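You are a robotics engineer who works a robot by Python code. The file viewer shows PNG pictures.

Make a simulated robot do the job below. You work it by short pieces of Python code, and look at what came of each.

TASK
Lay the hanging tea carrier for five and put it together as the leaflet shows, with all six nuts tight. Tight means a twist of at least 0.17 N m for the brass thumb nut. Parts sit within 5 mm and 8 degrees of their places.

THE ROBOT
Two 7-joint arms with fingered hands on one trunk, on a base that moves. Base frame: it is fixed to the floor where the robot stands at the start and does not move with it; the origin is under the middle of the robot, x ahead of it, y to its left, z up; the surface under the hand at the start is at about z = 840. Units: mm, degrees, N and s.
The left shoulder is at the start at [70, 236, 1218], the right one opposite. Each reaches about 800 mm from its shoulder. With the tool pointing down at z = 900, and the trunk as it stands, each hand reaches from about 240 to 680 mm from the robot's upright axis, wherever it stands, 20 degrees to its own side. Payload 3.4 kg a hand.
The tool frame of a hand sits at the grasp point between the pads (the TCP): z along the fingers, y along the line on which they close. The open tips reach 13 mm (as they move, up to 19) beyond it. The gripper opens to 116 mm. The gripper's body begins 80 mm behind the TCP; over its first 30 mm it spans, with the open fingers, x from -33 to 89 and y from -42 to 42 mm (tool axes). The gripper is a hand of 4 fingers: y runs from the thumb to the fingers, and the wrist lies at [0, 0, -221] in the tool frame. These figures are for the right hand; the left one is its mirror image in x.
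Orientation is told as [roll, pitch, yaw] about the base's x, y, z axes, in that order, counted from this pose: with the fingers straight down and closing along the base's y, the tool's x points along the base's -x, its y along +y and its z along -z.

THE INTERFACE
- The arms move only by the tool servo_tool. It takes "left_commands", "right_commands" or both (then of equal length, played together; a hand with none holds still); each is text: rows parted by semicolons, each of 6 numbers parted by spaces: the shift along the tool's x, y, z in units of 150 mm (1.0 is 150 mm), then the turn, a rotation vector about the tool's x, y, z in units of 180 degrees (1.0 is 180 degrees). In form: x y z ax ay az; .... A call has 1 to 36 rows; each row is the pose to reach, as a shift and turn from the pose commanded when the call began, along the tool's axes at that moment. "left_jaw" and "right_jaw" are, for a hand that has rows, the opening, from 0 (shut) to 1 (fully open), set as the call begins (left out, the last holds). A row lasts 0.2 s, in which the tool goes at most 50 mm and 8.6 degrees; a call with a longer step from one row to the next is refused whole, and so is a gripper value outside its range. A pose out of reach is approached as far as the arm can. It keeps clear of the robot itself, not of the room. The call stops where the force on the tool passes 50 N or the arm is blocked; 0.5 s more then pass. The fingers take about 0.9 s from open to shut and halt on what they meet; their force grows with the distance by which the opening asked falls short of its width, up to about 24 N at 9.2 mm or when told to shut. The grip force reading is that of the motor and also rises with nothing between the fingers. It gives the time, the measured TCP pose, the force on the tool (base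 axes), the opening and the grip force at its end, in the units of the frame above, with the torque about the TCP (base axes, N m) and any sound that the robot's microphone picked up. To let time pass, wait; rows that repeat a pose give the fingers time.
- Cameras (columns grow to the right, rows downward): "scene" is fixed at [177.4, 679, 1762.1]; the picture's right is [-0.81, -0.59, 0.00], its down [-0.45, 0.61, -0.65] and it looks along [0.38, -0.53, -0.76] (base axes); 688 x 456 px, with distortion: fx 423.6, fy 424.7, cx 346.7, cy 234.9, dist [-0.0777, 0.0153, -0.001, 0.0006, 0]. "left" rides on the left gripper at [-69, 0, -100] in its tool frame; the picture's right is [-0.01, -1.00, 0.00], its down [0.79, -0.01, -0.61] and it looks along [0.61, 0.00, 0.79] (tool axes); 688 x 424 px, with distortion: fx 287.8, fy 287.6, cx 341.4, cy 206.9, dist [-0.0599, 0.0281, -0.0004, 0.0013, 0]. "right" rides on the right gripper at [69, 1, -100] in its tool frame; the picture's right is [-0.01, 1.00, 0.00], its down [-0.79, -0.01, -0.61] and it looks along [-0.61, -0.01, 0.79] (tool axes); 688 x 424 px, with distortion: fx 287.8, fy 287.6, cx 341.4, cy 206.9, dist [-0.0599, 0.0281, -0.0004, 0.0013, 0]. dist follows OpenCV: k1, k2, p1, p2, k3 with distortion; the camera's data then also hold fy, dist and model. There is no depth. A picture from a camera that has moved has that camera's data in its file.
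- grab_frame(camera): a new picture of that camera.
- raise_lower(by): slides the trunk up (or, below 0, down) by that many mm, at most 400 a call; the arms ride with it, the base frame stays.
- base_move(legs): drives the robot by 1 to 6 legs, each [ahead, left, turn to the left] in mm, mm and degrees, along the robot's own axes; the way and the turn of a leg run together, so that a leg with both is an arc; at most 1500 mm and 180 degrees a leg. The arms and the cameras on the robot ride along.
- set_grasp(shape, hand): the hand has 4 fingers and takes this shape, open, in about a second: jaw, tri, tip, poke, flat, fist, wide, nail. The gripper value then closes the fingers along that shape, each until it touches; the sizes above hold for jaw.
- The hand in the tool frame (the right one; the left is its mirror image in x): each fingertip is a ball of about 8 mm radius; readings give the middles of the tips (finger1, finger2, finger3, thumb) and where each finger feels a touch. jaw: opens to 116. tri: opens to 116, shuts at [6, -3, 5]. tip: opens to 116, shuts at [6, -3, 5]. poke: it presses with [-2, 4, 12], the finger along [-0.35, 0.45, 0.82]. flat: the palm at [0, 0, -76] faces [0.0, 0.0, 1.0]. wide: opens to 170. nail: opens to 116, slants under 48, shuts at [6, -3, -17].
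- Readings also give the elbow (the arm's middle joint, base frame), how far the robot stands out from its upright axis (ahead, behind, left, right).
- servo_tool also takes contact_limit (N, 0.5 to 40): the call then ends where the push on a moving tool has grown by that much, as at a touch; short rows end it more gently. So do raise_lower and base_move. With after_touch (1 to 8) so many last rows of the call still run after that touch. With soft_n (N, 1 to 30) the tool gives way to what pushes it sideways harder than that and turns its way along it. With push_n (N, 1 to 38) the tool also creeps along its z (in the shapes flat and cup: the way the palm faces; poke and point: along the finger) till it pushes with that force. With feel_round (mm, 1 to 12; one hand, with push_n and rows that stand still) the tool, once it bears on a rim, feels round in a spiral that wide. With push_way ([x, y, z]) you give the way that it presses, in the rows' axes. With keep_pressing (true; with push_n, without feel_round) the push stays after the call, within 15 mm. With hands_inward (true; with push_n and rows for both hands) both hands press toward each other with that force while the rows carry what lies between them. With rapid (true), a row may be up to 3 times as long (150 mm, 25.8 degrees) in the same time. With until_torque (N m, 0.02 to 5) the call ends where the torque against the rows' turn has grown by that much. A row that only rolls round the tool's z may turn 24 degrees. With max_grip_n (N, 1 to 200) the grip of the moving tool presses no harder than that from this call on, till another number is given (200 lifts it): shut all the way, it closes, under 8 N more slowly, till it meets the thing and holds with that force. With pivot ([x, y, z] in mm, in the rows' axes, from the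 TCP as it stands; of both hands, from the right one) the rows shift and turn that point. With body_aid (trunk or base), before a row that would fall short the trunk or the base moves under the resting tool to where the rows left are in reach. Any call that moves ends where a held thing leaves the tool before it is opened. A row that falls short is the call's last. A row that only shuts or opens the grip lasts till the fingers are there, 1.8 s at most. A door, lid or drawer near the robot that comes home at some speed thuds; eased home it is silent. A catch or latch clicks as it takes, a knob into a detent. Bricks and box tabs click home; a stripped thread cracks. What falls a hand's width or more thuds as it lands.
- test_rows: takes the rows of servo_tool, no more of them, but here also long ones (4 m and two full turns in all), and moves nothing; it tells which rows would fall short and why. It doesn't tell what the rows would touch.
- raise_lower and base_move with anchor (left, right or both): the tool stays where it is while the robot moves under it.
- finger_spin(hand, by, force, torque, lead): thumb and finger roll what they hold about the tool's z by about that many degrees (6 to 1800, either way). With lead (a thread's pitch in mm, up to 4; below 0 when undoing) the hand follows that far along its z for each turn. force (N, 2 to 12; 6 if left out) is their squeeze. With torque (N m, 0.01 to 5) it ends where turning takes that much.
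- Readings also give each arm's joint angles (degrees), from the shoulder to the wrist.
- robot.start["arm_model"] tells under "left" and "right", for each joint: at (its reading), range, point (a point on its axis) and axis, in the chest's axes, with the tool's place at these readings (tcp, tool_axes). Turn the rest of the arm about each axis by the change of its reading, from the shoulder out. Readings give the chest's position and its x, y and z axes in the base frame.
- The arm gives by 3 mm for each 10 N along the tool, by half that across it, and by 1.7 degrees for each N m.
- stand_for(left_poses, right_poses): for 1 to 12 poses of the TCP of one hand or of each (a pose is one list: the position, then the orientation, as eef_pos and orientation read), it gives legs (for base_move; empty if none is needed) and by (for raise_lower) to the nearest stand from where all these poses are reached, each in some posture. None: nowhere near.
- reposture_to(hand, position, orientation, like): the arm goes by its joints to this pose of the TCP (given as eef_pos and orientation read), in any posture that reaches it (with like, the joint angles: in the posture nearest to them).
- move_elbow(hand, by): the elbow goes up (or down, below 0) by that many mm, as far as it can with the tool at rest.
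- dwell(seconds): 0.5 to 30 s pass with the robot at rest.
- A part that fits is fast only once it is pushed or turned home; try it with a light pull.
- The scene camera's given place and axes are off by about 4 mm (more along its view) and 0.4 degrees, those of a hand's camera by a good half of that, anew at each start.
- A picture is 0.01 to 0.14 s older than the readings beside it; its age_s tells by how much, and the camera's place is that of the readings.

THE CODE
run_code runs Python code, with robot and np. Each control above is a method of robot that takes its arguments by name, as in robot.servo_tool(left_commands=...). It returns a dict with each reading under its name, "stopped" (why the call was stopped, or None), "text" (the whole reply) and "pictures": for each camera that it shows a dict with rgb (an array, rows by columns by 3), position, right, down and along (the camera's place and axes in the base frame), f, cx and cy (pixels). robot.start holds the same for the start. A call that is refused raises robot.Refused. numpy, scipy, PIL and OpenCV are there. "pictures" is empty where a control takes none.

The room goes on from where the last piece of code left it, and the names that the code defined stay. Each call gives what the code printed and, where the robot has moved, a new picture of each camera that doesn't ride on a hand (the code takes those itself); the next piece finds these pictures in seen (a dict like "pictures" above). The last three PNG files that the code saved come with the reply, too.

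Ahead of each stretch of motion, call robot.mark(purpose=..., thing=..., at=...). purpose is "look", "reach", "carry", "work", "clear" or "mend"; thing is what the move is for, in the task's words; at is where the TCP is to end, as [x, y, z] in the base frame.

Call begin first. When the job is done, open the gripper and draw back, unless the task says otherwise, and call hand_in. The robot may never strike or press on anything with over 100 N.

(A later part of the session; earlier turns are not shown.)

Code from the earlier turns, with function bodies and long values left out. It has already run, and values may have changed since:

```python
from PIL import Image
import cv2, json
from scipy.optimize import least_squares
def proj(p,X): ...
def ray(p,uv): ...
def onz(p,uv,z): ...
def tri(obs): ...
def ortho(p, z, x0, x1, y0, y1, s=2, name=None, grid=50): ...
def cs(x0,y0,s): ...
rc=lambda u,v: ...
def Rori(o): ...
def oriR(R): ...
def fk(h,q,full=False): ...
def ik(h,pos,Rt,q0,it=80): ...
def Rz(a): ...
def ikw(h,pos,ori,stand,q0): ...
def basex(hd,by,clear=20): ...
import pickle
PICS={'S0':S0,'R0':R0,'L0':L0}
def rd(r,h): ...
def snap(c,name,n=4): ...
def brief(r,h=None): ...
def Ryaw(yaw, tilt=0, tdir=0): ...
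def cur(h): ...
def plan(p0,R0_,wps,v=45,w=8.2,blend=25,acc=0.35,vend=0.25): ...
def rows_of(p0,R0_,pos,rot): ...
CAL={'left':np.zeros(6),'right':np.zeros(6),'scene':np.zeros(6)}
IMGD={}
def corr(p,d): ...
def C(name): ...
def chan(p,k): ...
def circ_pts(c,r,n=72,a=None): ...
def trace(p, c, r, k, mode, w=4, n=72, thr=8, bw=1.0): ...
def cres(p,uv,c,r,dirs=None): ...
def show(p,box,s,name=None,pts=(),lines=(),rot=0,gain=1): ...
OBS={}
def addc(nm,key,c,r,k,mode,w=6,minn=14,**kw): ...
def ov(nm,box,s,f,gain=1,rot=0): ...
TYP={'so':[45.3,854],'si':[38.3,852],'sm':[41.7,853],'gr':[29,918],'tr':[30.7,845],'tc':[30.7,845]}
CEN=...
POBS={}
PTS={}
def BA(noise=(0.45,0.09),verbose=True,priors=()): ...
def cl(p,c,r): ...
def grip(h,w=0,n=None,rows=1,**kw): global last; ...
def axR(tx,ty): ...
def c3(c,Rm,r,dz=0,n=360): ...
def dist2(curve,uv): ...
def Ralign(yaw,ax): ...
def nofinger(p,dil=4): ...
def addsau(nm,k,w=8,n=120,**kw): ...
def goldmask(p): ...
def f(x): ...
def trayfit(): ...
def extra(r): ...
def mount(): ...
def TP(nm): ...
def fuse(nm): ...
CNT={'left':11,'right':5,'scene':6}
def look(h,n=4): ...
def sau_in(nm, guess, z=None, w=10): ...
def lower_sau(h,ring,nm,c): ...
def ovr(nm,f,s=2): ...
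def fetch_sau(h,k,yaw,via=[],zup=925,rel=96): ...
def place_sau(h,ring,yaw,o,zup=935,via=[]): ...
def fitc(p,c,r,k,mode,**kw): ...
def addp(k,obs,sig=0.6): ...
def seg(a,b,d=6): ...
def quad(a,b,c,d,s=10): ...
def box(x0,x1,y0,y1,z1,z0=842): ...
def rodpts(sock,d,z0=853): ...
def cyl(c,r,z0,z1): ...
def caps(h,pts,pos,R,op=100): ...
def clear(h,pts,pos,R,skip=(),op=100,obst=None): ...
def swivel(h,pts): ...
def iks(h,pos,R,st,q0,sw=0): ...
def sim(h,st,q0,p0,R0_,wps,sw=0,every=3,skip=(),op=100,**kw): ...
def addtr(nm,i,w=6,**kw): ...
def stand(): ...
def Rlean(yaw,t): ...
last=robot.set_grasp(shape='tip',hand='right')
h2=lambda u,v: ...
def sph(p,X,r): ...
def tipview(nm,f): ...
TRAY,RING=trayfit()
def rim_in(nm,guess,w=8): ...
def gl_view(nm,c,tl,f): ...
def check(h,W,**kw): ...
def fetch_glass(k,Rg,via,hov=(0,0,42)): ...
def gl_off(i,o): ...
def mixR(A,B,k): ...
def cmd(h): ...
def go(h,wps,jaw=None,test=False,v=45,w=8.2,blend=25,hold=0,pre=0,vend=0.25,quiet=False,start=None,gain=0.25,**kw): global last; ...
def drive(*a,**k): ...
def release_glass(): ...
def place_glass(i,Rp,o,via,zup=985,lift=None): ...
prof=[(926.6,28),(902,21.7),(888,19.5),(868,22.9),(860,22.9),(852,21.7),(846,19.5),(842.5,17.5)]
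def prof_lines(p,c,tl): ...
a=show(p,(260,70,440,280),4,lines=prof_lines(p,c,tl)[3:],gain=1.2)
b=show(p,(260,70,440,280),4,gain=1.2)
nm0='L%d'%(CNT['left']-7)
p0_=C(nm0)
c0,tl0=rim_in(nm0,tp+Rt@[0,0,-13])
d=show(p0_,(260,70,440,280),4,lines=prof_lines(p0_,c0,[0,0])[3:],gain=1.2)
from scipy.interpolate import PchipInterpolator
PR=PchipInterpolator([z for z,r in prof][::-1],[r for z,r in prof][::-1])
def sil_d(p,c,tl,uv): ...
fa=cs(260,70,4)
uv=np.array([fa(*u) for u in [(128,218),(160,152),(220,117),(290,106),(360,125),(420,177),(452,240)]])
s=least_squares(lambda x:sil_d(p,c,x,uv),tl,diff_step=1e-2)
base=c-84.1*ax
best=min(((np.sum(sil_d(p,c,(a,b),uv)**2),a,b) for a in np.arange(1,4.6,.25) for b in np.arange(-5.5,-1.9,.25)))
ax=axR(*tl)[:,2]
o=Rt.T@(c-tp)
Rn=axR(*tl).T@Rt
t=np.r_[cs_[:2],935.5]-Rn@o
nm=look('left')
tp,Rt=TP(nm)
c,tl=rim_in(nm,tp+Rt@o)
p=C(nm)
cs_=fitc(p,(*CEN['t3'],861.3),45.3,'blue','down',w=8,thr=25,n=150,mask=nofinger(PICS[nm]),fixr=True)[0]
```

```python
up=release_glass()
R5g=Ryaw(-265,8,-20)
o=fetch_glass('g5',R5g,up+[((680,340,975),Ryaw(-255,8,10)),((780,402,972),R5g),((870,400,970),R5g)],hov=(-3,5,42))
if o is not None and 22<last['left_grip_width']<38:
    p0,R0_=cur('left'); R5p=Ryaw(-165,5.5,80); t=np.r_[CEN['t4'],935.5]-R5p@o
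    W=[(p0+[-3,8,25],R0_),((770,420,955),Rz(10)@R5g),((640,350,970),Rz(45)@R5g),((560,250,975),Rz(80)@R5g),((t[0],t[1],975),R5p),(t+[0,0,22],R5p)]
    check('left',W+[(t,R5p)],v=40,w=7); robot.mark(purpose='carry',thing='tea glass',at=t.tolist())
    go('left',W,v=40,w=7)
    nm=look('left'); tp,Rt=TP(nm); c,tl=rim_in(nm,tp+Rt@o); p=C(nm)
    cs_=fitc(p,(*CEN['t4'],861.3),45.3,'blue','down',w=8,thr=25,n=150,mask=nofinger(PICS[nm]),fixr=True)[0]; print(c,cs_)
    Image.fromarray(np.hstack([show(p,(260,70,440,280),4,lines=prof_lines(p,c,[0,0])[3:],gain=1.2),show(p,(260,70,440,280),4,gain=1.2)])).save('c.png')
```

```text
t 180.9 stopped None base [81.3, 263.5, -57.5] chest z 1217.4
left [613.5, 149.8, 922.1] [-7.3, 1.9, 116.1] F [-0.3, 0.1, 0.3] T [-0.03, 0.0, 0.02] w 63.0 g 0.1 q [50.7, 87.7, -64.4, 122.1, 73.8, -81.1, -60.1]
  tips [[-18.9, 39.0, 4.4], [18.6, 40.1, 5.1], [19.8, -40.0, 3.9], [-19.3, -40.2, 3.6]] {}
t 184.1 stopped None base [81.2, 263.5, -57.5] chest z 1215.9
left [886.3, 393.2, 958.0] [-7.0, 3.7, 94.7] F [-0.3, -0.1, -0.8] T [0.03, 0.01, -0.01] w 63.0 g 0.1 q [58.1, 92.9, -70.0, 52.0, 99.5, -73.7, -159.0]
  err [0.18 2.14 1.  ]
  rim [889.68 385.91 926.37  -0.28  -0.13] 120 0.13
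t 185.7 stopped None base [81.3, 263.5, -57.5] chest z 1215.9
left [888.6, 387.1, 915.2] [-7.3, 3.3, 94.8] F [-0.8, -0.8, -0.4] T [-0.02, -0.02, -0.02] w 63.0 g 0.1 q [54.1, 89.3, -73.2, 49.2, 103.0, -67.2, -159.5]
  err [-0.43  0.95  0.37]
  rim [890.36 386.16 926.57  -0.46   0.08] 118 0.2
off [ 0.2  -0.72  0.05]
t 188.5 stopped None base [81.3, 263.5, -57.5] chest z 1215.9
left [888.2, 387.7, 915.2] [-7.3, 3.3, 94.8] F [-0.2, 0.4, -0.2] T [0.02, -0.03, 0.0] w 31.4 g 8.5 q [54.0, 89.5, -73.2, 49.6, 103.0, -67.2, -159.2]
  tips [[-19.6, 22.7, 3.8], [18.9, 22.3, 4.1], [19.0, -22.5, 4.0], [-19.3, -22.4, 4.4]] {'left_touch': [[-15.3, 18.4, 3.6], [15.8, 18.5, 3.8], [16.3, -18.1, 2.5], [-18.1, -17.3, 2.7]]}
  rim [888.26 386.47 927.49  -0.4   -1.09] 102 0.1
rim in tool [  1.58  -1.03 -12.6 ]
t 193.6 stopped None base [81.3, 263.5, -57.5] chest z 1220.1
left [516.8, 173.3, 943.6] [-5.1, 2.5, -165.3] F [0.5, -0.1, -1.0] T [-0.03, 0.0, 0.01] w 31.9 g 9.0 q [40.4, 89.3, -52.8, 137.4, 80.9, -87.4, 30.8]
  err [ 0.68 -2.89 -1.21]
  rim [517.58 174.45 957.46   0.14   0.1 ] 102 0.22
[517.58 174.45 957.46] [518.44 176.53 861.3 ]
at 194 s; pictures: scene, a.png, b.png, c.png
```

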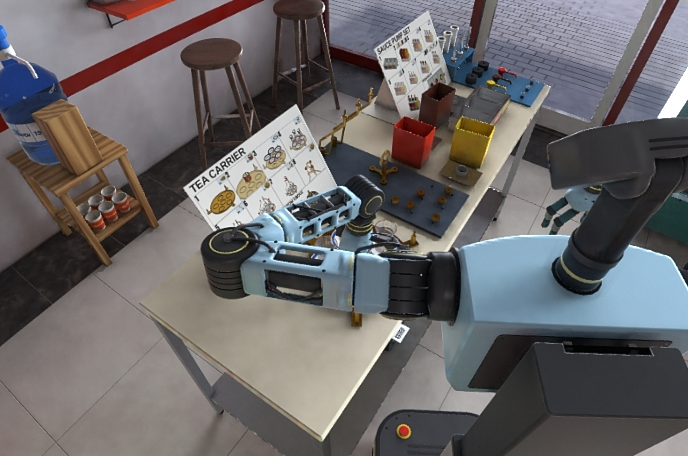

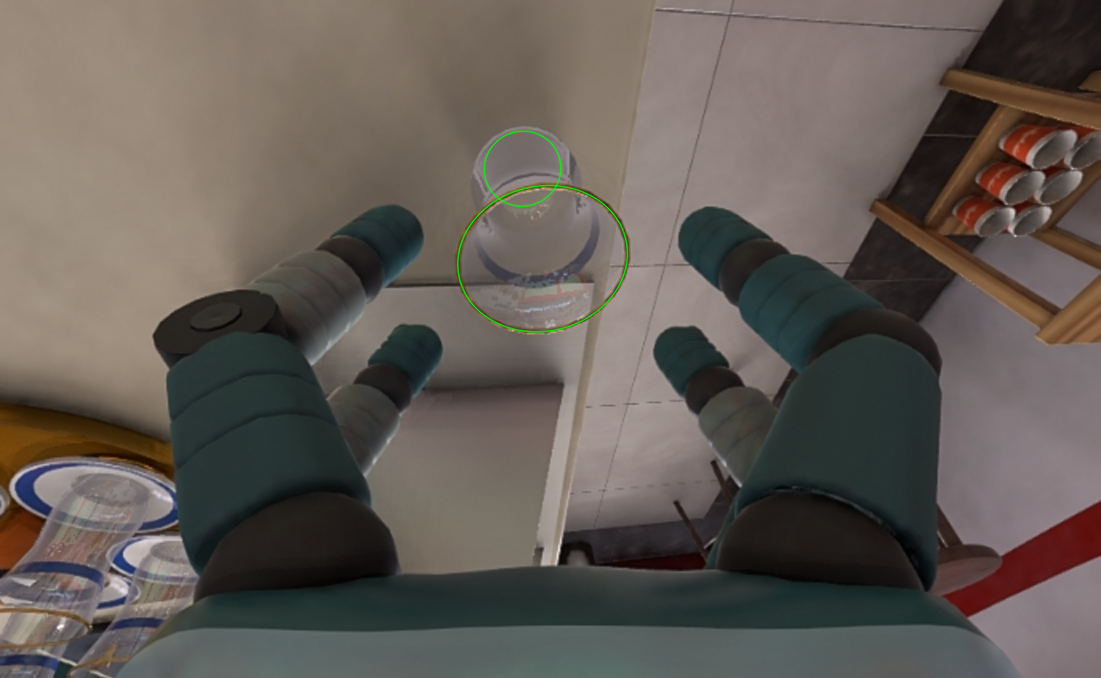

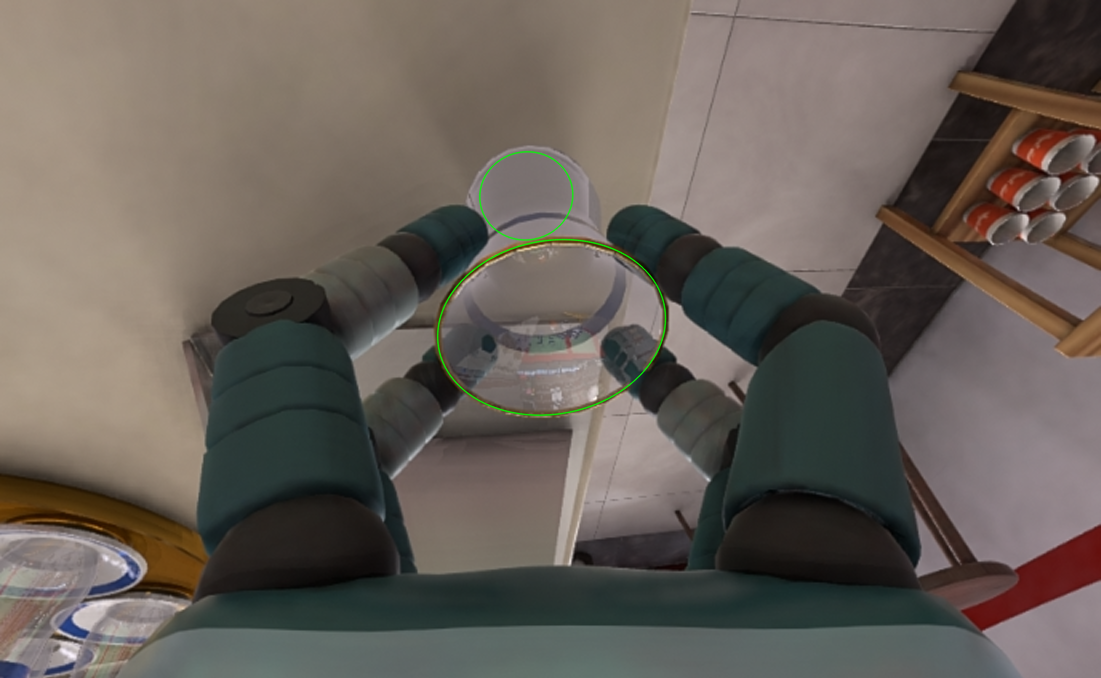

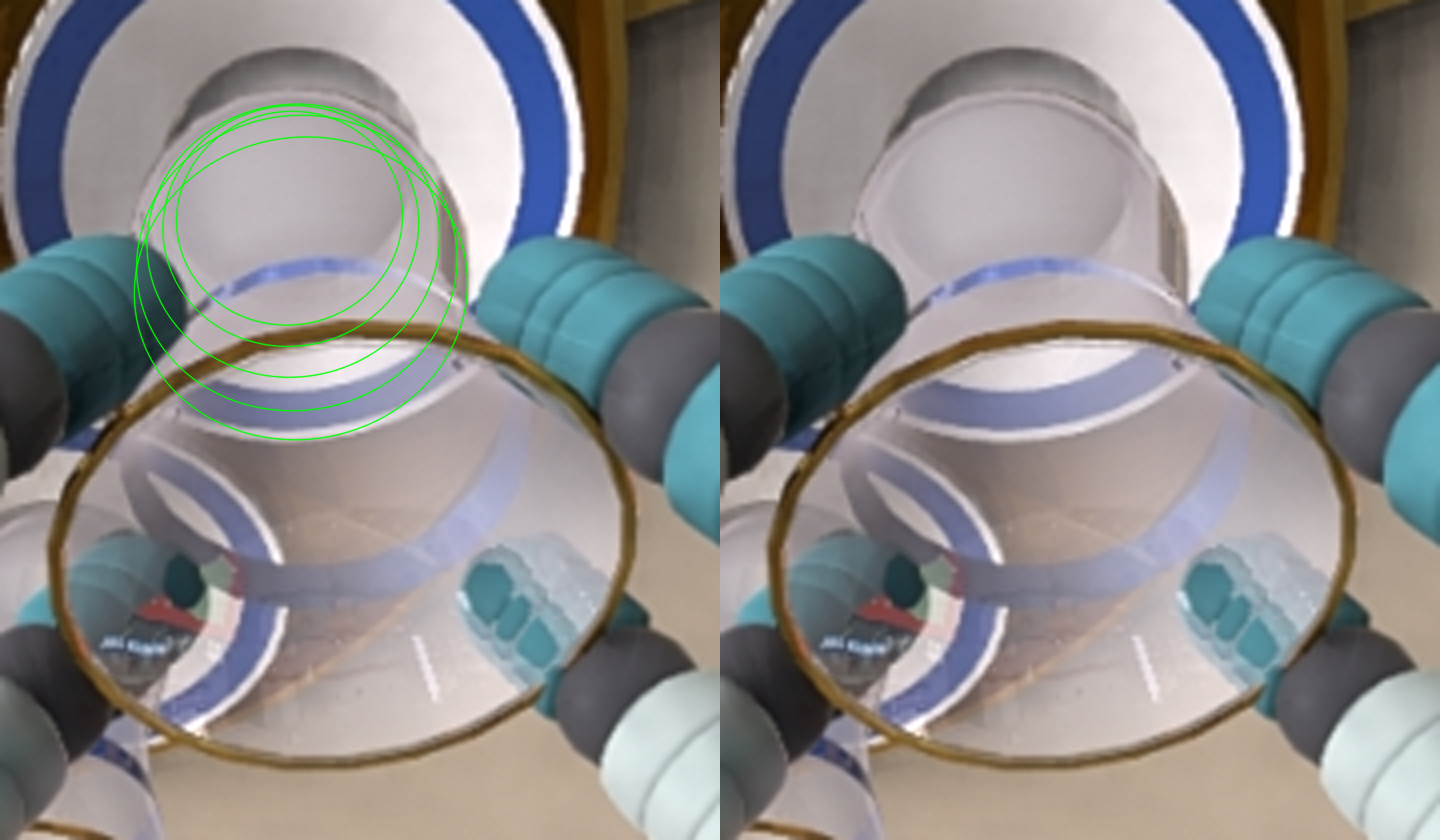

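```python
tl=np.array([-0.4,1.6]); print(axR(*tl)[:,2]); tp,Rt=TP(nm); o=Rt.T@(c-tp); Rn=axR(*tl).T@Rt; t=np.r_[(cs_[:2]+CEN['t4'])/2,935.5]-Rn@o
go('left',[(t+[0,0,13],Rn),(t-[0,0,4],Rn)],v=5,w=2,blend=2,start=(tp,Rt),contact_limit=2.5)
nm=look('left'); tp,Rt=TP(nm); c,tl=rim_in(nm,tp+Rt@o); p=C(nm)
cs_=fitc(p,(*CEN['t4'],861.3),45.3,'blue','down',w=8,thr=25,n=150,mask=nofinger(PICS[nm]),fixr=True)[0]; print(c,cs_)
show(p,(220,40,440,280),4,'a.png',lines=prof_lines(p,c,[0,0])[3:]+[cl(p,cs_,45.3)],gain=1.2);
```

```text
[0.03 0.01 1.  ]
t 195.7 stopped stopped in row 8 (left hand): the force on the tool changed by as much as was asked; the commanded pose now lies on the row's line, as far along as the tool got base [81.3, 263.5, -57.5] chest z 1220.0
left [516.6, 176.3, 921.4] [-5.1, 3.8, -165.2] F [-0.2, 0.0, 0.3] T [0.0, 0.04, 0.01] w 32.2 g 9.1 q [37.8, 88.3, -55.0, 137.0, 75.7, -85.7, 32.0]
  err [-0.19  0.24 -0.03]
  rim [517.94 177.74 935.3    0.32  -0.78] 103 0.21
[517.94 177.74 935.3 ] [517.51 176.53 861.3 ]
at 196 s; pictures: scene, a.png
```

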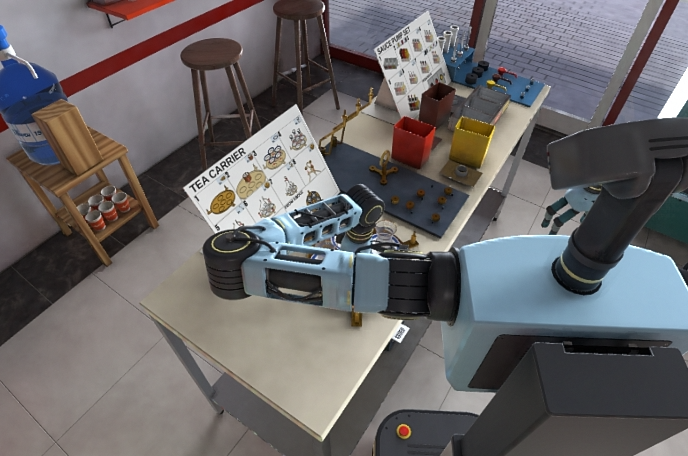

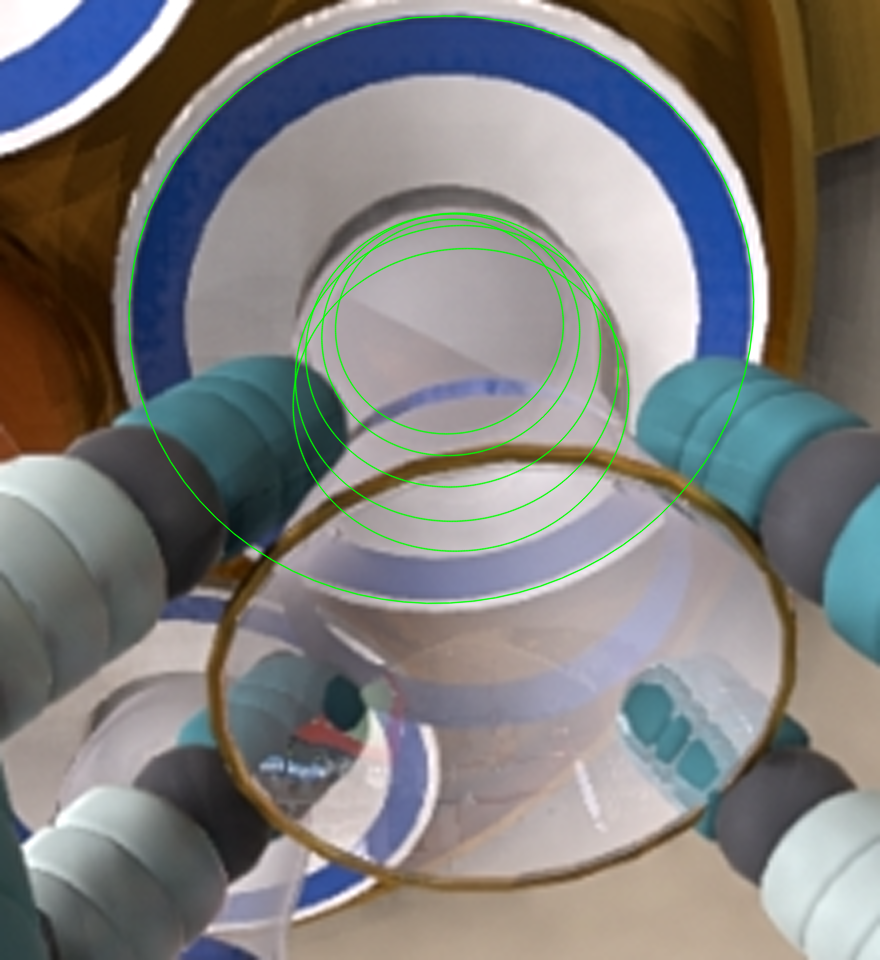

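```python
up=release_glass(); robot.mark(purpose='clear',thing='tea glass',at=[490,110,1050])
go('left',up+[((490,110,1050),Ryaw(-175))])
ln=look('left',8); p=C(ln); L=[]
for i in range(5):
    c,tl=rim_in(ln,np.r_[CEN['t%d'%i],935.5]); 
    if c is not None: print(i,c[:2]-CEN['t%d'%i]); L.append(cl(p,c,28))
show(p,(0,0,688,424),2,'a.png',lines=L); print(ln)
pickle.dump((PICS,OBS,POBS,PTS,CEN,TYP,CAL,IMGD),open('state.pkl','wb'))
```

```text
t 196.9 stopped None base [81.3, 263.5, -57.5] chest z 1220.1
left [516.5, 176.5, 921.6] [-5.0, 3.8, -165.2] F [-0.4, -0.2, 0.1] T [0.0, -0.01, 0.05] w 62.1 g 0.1 q [37.8, 88.3, -54.9, 137.1, 75.6, -85.7, 32.0]
  tips [[-19.2, 39.5, 3.7], [19.0, 40.5, 4.5], [19.2, -38.6, 4.4], [-19.4, -39.9, 4.2]] {}
t 198.7 stopped None base [81.3, 263.5, -57.5] chest z 1220.1
left [488.1, 108.0, 1051.9] [0.0, -0.1, -174.9] F [-0.4, 0.0, -0.6] T [0.01, 0.01, 0.01] w 62.5 g 0.1 q [54.8, 71.8, -41.1, 133.8, 93.0, -108.0, 30.5]
  err [-1.9 -2.   1.9]
  rim [459.95  91.06 935.36  -0.07  -0.24] 120 0.14
0 [-0.62 -0.16]
  rim [524.1   12.51 936.1    0.17  -0.22] 57 0.1
1 [-0.72 -1.52]
  rim [621.09  50.82 935.69  -0.28  -0.59] 60 0.11
2 [1.95 0.74]
  rim [615.82 148.72 936.72   0.18  -0.28] 97 0.1
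3 [ 2.3 -1.6]
  rim [517.04 176.01 937.25   2.06  -0.33] 84 0.14
4 [-0.13 -0.39]
L59
at 199 s; pictures: scene, a.png
```

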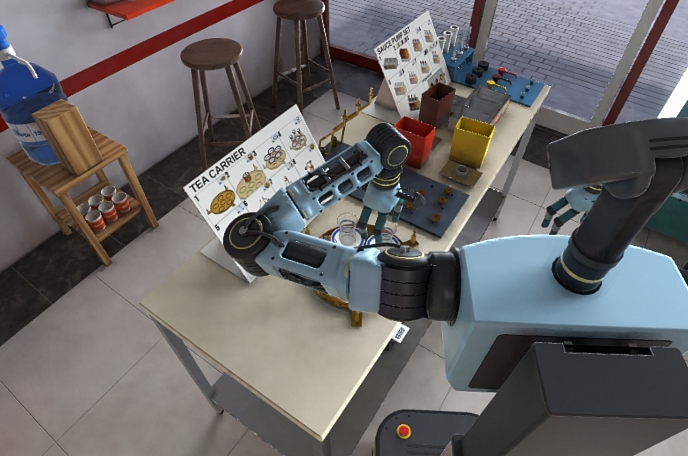

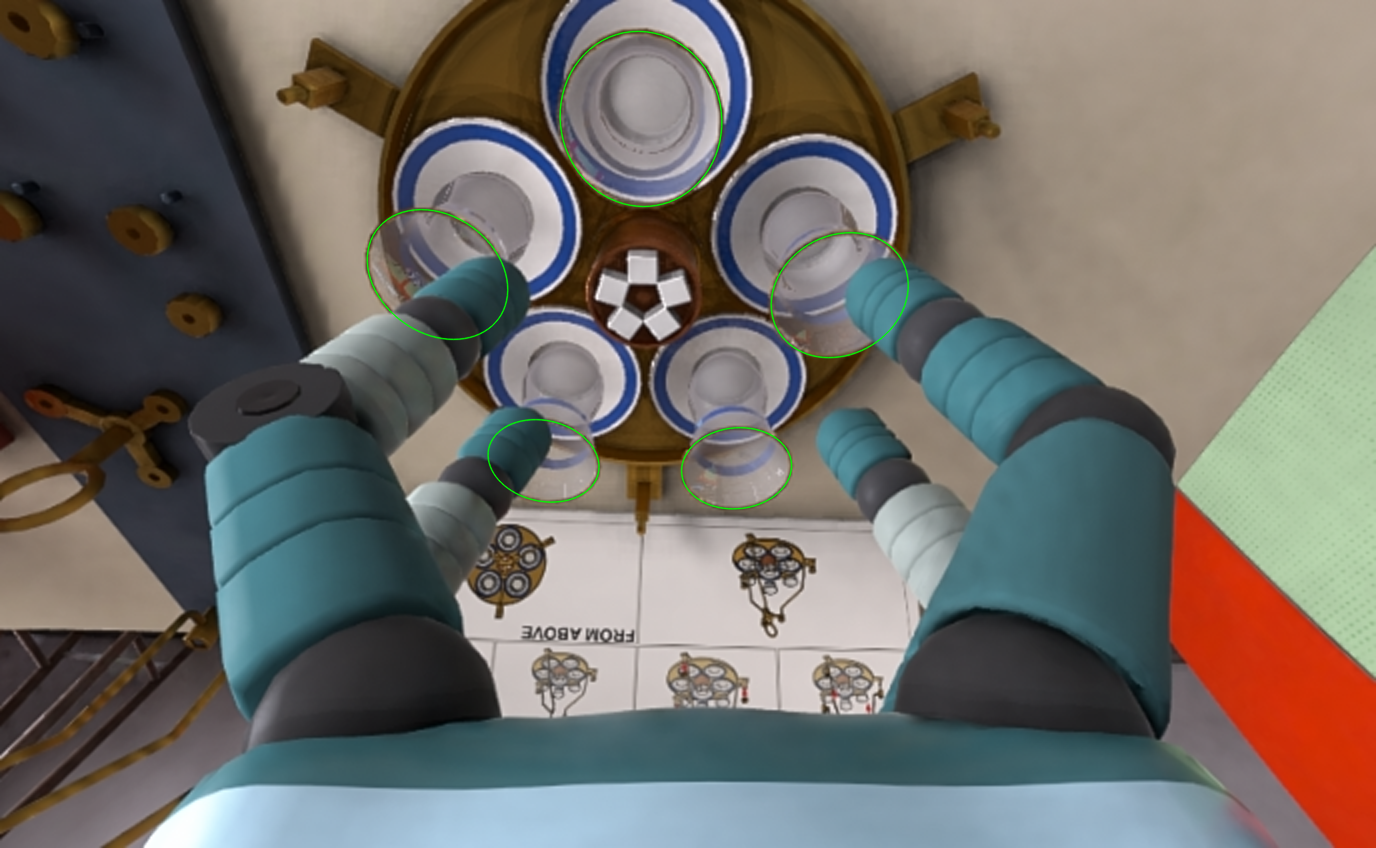

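```python
def tile(items,name,W=500,H=400,cols=3,gain=1.6):
    ims=[]
    for it in items:
        nm,X,half=it[:3]; L=it[3] if len(it)>3 else []
        p=C(nm); u=proj(p,X); s=max(1,int(round(W/2/(half*p['f']/np.dot(np.array(X)-p['position'],p['along'])))))
        x0=int(max(0,min(688-W//s,u[0]-W/2/s))); y0=int(max(0,min(p['rgb'].shape[0]-H//s,u[1]-H/2/s)))
        im=show(p,(x0,y0,x0+W//s,y0+H//s),s,gain=gain,lines=[proj(p,l) for l in L]); o=np.zeros((H,W,3),np.uint8); o[:im.shape[0],:im.shape[1]]=im[:H,:W]
        cv2.putText(o,'%s %d %d x%d'%(nm,x0,y0,s),(4,14),0,0.5,(255,0,0),1); ims.append(o); TILE.append((nm,x0,y0,s))
    while len(ims)%cols: ims.append(ims[0]*0)
    Image.fromarray(np.vstack([np.hstack(ims[i:i+cols]) for i in range(0,len(ims),cols)])).save(name)
TILE=[]
def postxy(i,R=172): a=np.radians(TRAY[3]-180+120*i); return TRAY[:2]+R*np.array([np.cos(a),np.sin(a)])
for i in range(3):
    X=np.r_[postxy(i),865]; out=[]
    for nm in PICS:
        if PICS[nm]['cam']=='scene': continue
        p=C(nm); u=proj(p,X); d=np.linalg.norm(X-p['position'])
        if 20<u[0]<668 and 20<u[1]<300 and d<270 and nofinger(PICS[nm])(u[None])[0]: out.append((nm,int(d),u.round().tolist()))
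    print(i,postxy(i),out)
```

```text
0 [720.13 105.21] [('L18', 166, [80.0, 116.0]), ('L19', 154, [51.0, 135.0]), ('L41', 222, [523.0, 97.0]), ('L42', 203, [541.0, 109.0]), ('L51', 257, [407.0, 216.0]), ('L52', 242, [415.0, 232.0]), ('L53', 239, [424.0, 231.0])]
1 [454.82 240.72] [('L8', 242, [618.0, 211.0]), ('L9', 225, [651.0, 238.0]), ('L23', 196, [359.0, 292.0]), ('L28', 212, [599.0, 233.0]), ('L29', 206, [609.0, 254.0]), ('L30', 208, [614.0, 257.0]), ('L57', 201, [470.0, 45.0]), ('L58', 178, [486.0, 48.0])]
2 [470.11 -56.8 ] [('L35', 222, [228.0, 168.0]), ('L36', 206, [213.0, 183.0]), ('L37', 204, [216.0, 183.0]), ('L42', 264, [89.0, 201.0]), ('L47', 262, [250.0, 278.0])]
at 199 s; pictures: none, as the robot has not moved
```

```python
def post_lines(P,i):
    cx,cy,a0,Rp,z0,z1,z2,hs=P; a=np.radians(a0+120*i); u=np.array([np.cos(a),np.sin(a),0]); v=np.array([-np.sin(a),np.cos(a),0]); c=np.array([cx,cy,0])+Rp*u
    sq=lambda z:np.array([c+hs*(i_*u+j*v)+[0,0,z] for i_,j in [(1,1),(1,-1),(-1,-1),(-1,1),(1,1)]])
    return [sq(z0),sq(z1)]+[np.array([p0,p1]) for p0,p1 in zip(sq(z0),sq(z1))]+[c3(c+[0,0,z2],np.eye(3),3,n=24),c3(c+[0,0,z1],np.eye(3),3,n=24)]
PP=np.array([547.6,96.6,2.95,172,847,872,889,5.2])
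def pview(P,name,L=True):
    global TILE; TILE=[]
    tile([(nm,np.r_[postxy(i),868],34,post_lines(P,i) if L else []) for nm,i in [('L18',0),('L42',0),('L41',0),('L8',1),('L28',1),('L59',1),('L59',2),('R15',2),('R8',0)]],name)
pview(PP,'a.png'); pview(PP,'b.png',False); print(TILE)
```

```text
[('L18', 0, 52, 3), ('L42', 481, 60, 4), ('L41', 463, 48, 4), ('L8', 559, 163, 4), ('L28', 540, 186, 4), ('L59', 452, 32, 7), ('L59', 115, 10, 6), ('R15', 306, 0, 5), ('R8', 633, 200, 9)]
at 199 s; pictures: a.png, b.png
```

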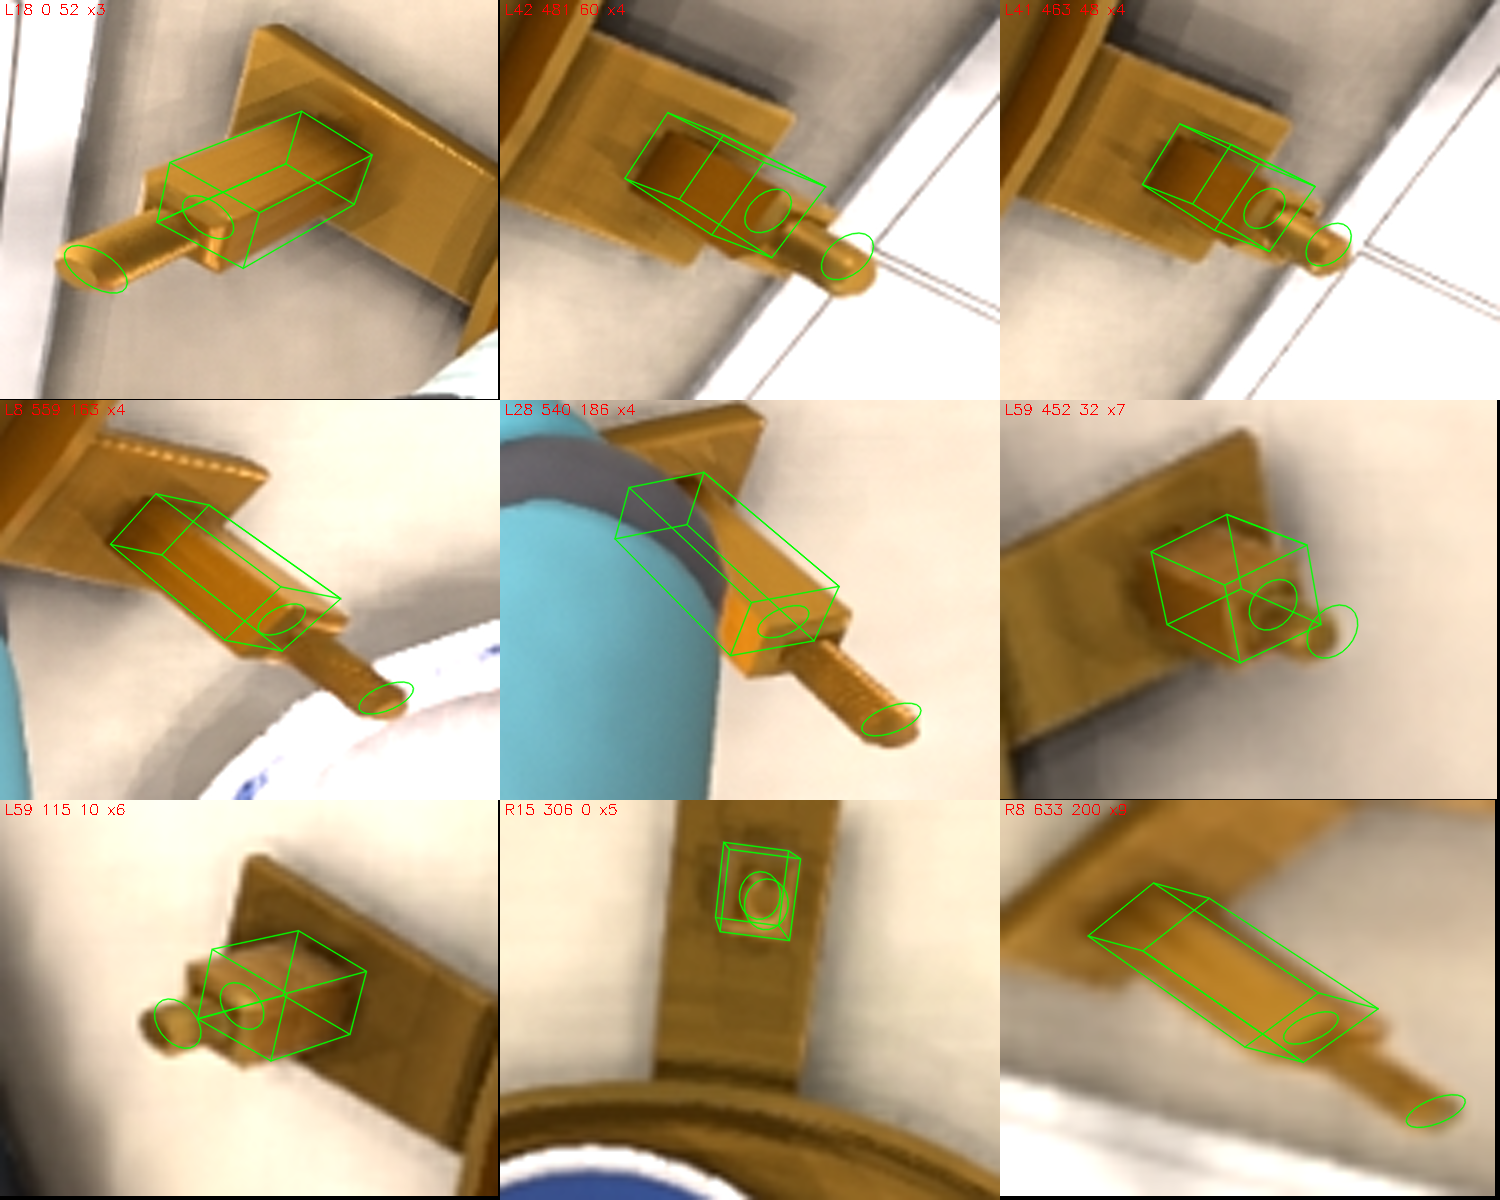

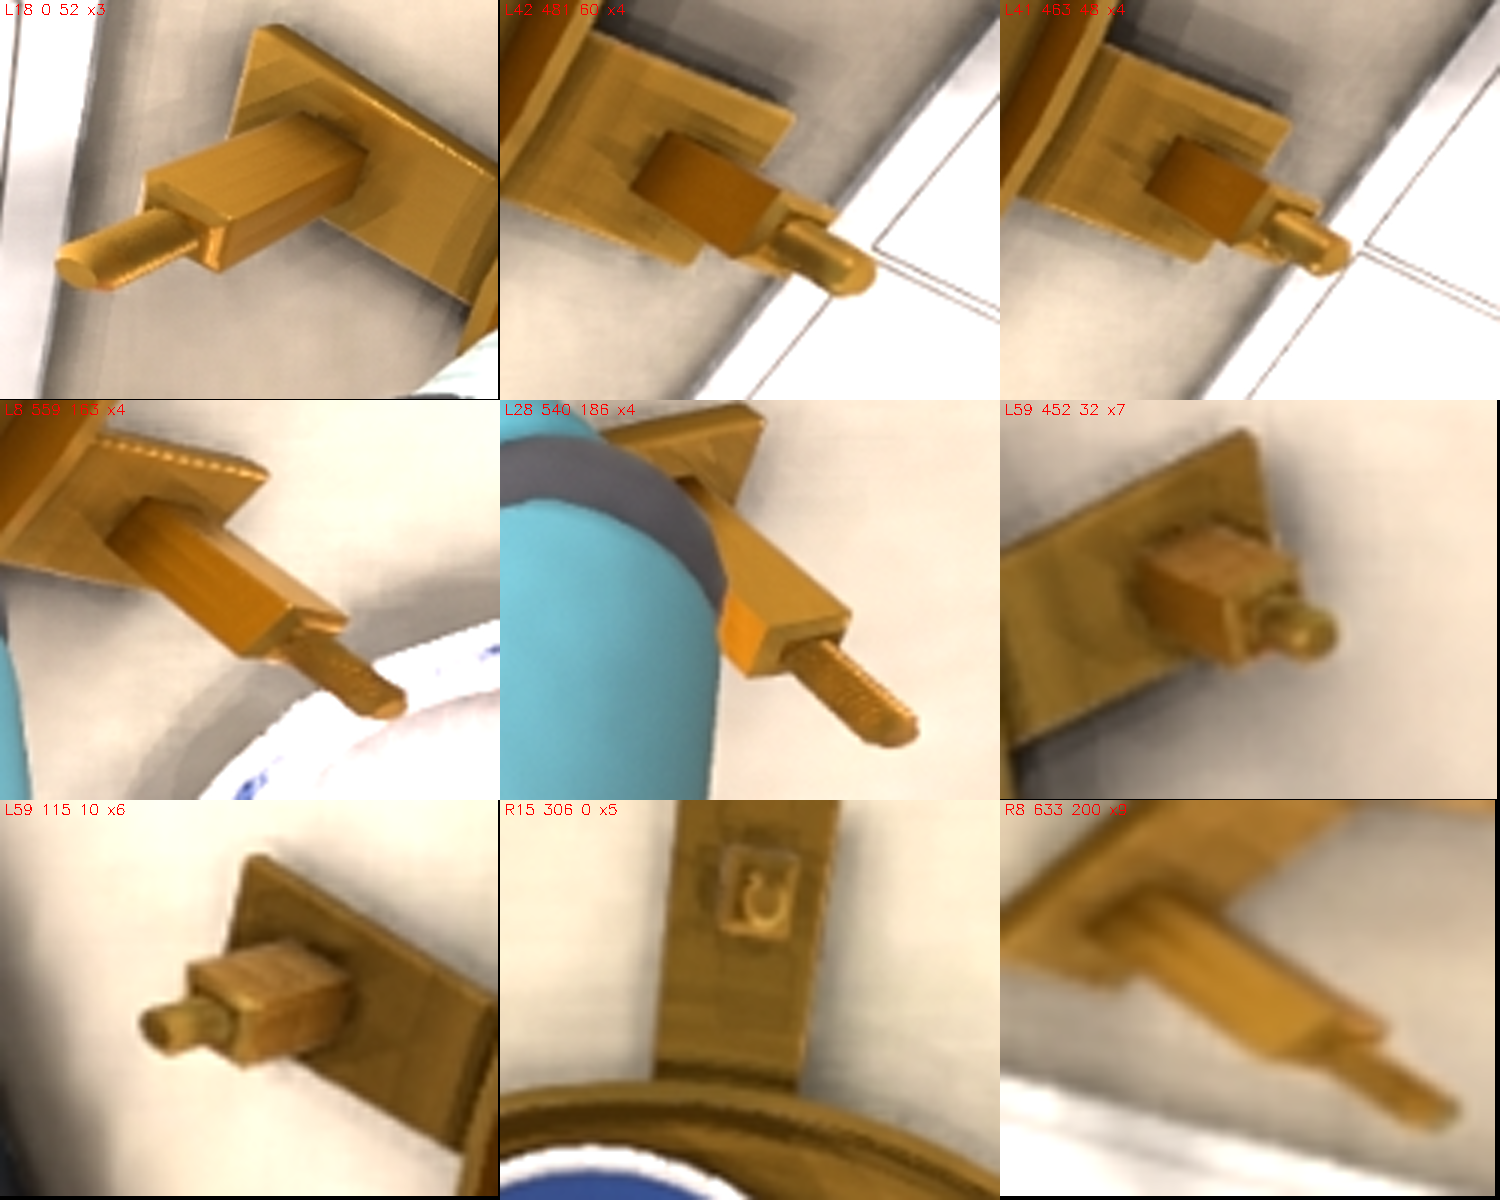

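```python
T0=list(TILE)
def tuv(T,u,v,W=500,H=400,cols=3):
    nm,x0,y0,s=T[int(v//H)*cols+int(u//W)]; return nm,(x0+(u%W)/s-.5,y0+(v%H)/s-.5)
addp('st0',[tuv(T0,*u) for u in [(75,272),(854,279),(1333,258),(1441,1117)]],0.7)
addp('st1',[tuv(T0,*u) for u in [(390,709),(897,735),(1319,637)]],0.7)
addp('st2',[tuv(T0,*u) for u in [(158,1026),(765,906)]]+[('L1',(1208/2-.5,214/2-.5))],0.7)
import io,contextlib
with contextlib.redirect_stdout(io.StringIO()):
    for nm,ii in [('L41',[1,2,3,4]),('L42',[1,2,3,4]),('L59',range(5)),('L35',[0,1,2,3]),('L36',[0,1,2,3]),('L47',[0,3,4]),('L51',[0,3,4]),('L57',[0,4])]:
        for i in ii: addtr(nm,i,w=5)
for k in list(OBS):
    if k[0] in('L18','L19') or (k[1][0]=='uo' and k[0]=='R15'): OBS.pop(k)
BA(verbose=False,noise=(0.45,0.08))
print([(k,PTS[k]) for k in ['st0','st1','st2']]); S_=np.array([PTS['st%d'%i] for i in range(3)]); cen=S_.mean(0); print(cen,np.hypot(*(S_-cen)[:,:2].T),np.degrees(np.arctan2((S_-cen)[:,1],(S_-cen)[:,0])))
print(CAL)
```

```text
big [('img', 'L59'), ('typ', 'uo'), ('cen', 't0')] 2.0
  big [('img', 'L1'), ('pt', 'st2')] 2.2
rms 0.76
[('st0', array([720.23, 104.33, 891.02])), ('st1', array([454.95, 239.95, 891.31])), ('st2', array([470.09, -57.18, 891.42]))]
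[548.42  95.7  891.25] [172.02 171.89 171.78] [   2.88  122.94 -117.13]
{'left': array([-0.98,  1.37, -1.79,  0.11,  0.29,  0.1 ]), 'right': array([0.53, 0.2 , 1.11, 0.12, 0.19, 0.31]), 'scene': array([-0.22,  4.15,  0.28,  0.45,  0.46, -0.24])}
at 199 s; pictures: none, as the robot has not moved
```

```python
print([k for k in PICS if k[0]=='R'])
RODG=dict(z0=853,rs=10,hs=29,zl=14,d1=48,zk=112,d2=130,zu=215,zc=242,zt=264,r=3.3,sq=4.8)
def rod_lines(c,R,G=None,full=True):
    G=G or RODG; T=lambda v:np.array(c)+np.array(v,float)@R.T
    k=[[G['rs'],0,G['zl']],[G['d1'],0,G['zl']],[G['d1'],0,G['zk']],[G['d2'],0,G['zu']],[G['d2'],0,G['zt']]]
    s=G['sq']; L=[T(c3(np.zeros(3),np.eye(3),G['rs'],n=40)),T(c3(np.array([0,0,G['hs']]),np.eye(3),G['rs'],n=40)),T([[s,s,G['hs']],[s,-s,G['hs']],[-s,-s,G['hs']],[-s,s,G['hs']],[s,s,G['hs']]])]
    if full: L+=[T(np.vstack([seg(a,b,5) for a,b in zip(k[:-1],k[1:])])),T(c3(np.array([G['d2'],0,G['zc']]),np.eye(3),8.5,n=30))]
    return L
SOCK=[np.array([909.,-136.5]),np.array([911.3,-205.7]),np.array([913.6,-274.9])]; DIR=182
AL=lambda:sum([rod_lines((*s,RODG['z0']),Rz(DIR)) for s in SOCK],[])
TILE=[]; tile([('R8',(900,-275,880),45),('R8',(900,-205,880),45),('R8',(900,-137,880),45),('R9',(900,-275,875),45),('R12',(900,-275,875),45),('R11',(912,-275,870),35),('L59',(900,-137,880),60),('S7',(890,-240,900),80),('R8',(840,-275,1000),70)],'b.png',gain=2); T1=list(TILE)
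TILE=[]; tile([(a,b,c,AL()) for a,b,c in [('R8',(900,-275,880),45),('R8',(900,-205,880),45),('R8',(900,-137,880),45),('R9',(900,-275,875),45),('R12',(900,-275,875),45),('R11',(912,-275,870),35),('L59',(900,-137,880),60),('S7',(890,-240,900),80),('R8',(840,-275,1000),70)]],'a.png',gain=2)
```

```text
['R0', 'R1', 'R4', 'R5', 'R6', 'R7', 'R8', 'R9', 'R10', 'R11', 'R12', 'R13', 'R14', 'R15']
at 199 s; pictures: b.png, a.png
```

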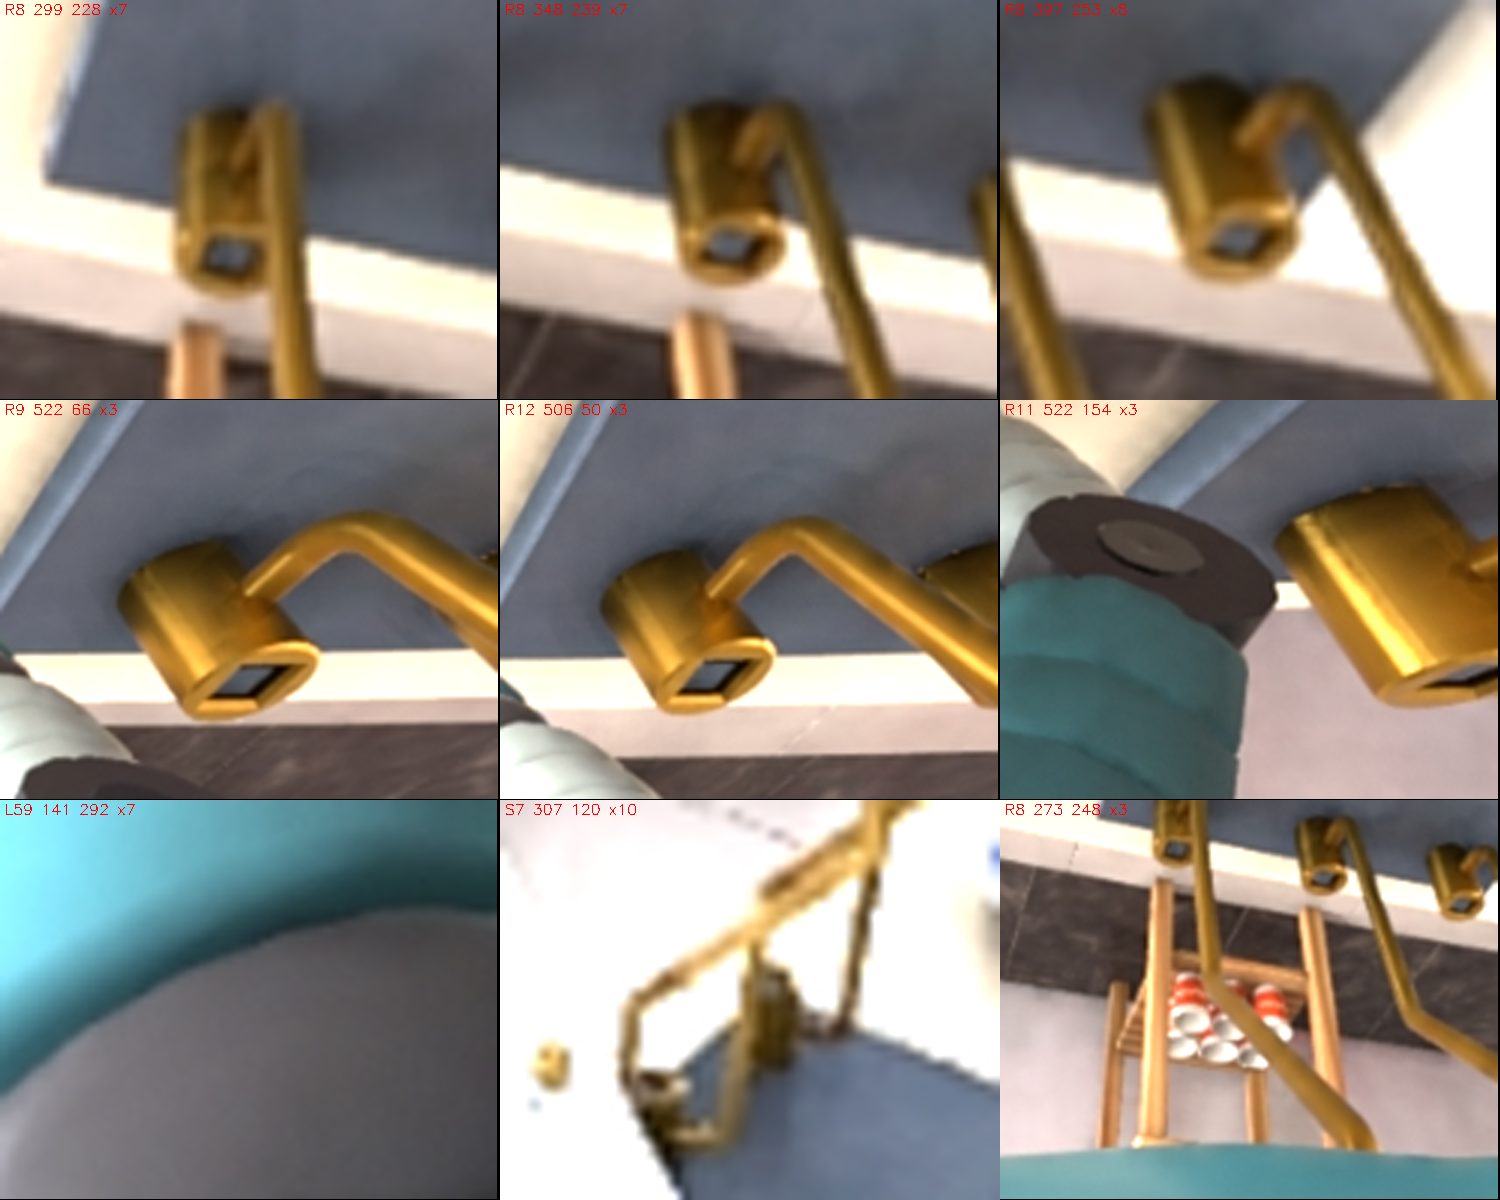

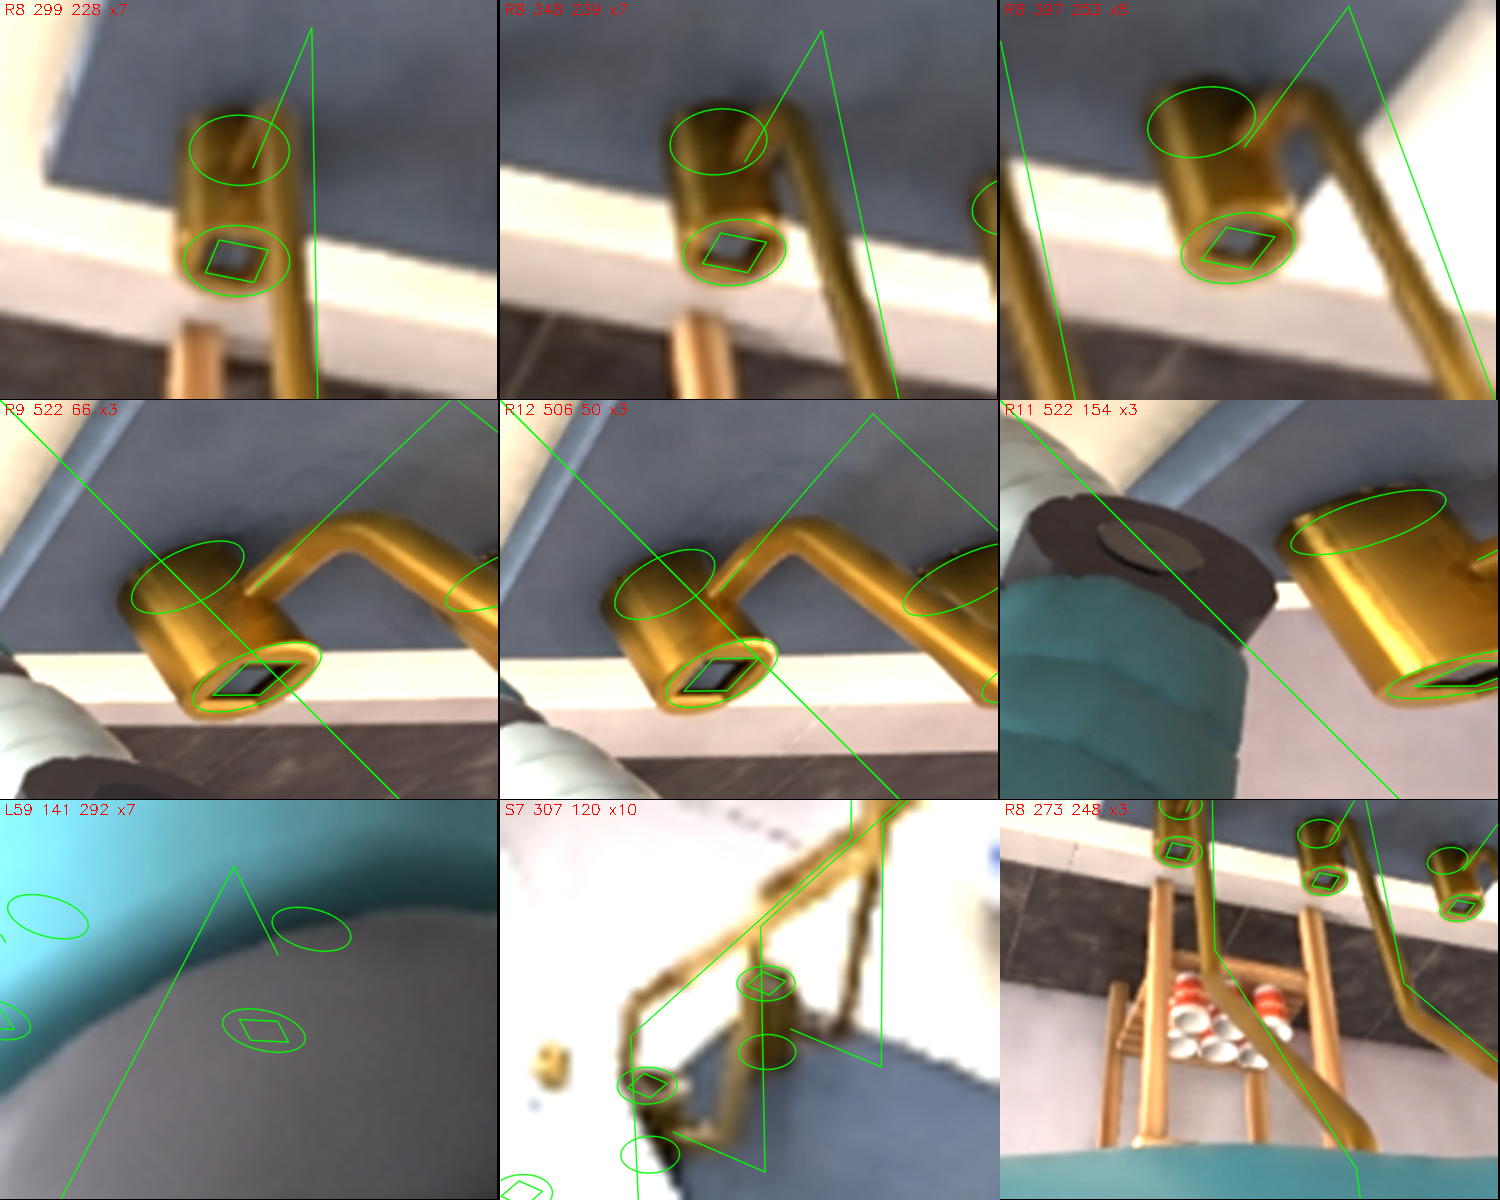

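```python
def planeview(nm,c,dirdeg,d0,d1,z0,z1,s=4,gain=1.8,grid=10,lines=()):
    u=np.array([np.cos(np.radians(dirdeg)),np.sin(np.radians(dirdeg)),0]); D,Z=np.meshgrid(np.arange(d0,d1,1/s),np.arange(z1,z0,-1/s))
    X=np.array([c[0],c[1],0])+D[...,None]*u+Z[...,None]*np.array([0,0,1]); p=C(nm); uv=proj(p,X).astype(np.float32)
    im=np.clip(cv2.remap(p['flt'].astype(np.float32),uv[...,0],uv[...,1],cv2.INTER_CUBIC)*gain,0,255).astype(np.uint8)
    for z in np.arange(np.ceil(z0/grid)*grid,z1,grid):
        r=int(round((z1-z)*s)); im[min(r,im.shape[0]-1),::5]=(0,255,0)
        if z%(2*grid)==0: cv2.putText(im,str(int(z)),(2,r-2),0,0.4,(255,0,0),1)
    for d in np.arange(np.ceil(d0/grid)*grid,d1,grid):
        k=int(round((d-d0)*s)); im[::5,min(k,im.shape[1]-1)]=(0,255,0)
        if d%(2*grid)==0: cv2.putText(im,str(int(d)),(k+2,12),0,0.4,(255,0,0),1)
    for L in lines: cv2.polylines(im,[np.int32(np.c_[(L[:,0]-d0)*s,(z1-L[:,1])*s])],False,(255,0,255),1,cv2.LINE_AA)
    cv2.putText(im,nm,(40,30),0,0.5,(255,0,0),1); return im
Image.fromarray(np.hstack([planeview(n,SOCK[2],182,-20,60,840,950,s=7) for n in ['R9','R12']])).save('a.png')
Image.fromarray(np.hstack([planeview(n,SOCK[k],182,-20,160,840,1130,s=2.8,gain=g) for n,k,g in [('L59',0,1.5),('S7',1,1.2),('R8',1,1.6)]])).save('b.png')
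```

```text
at 199 s; pictures: a.png, b.png
```

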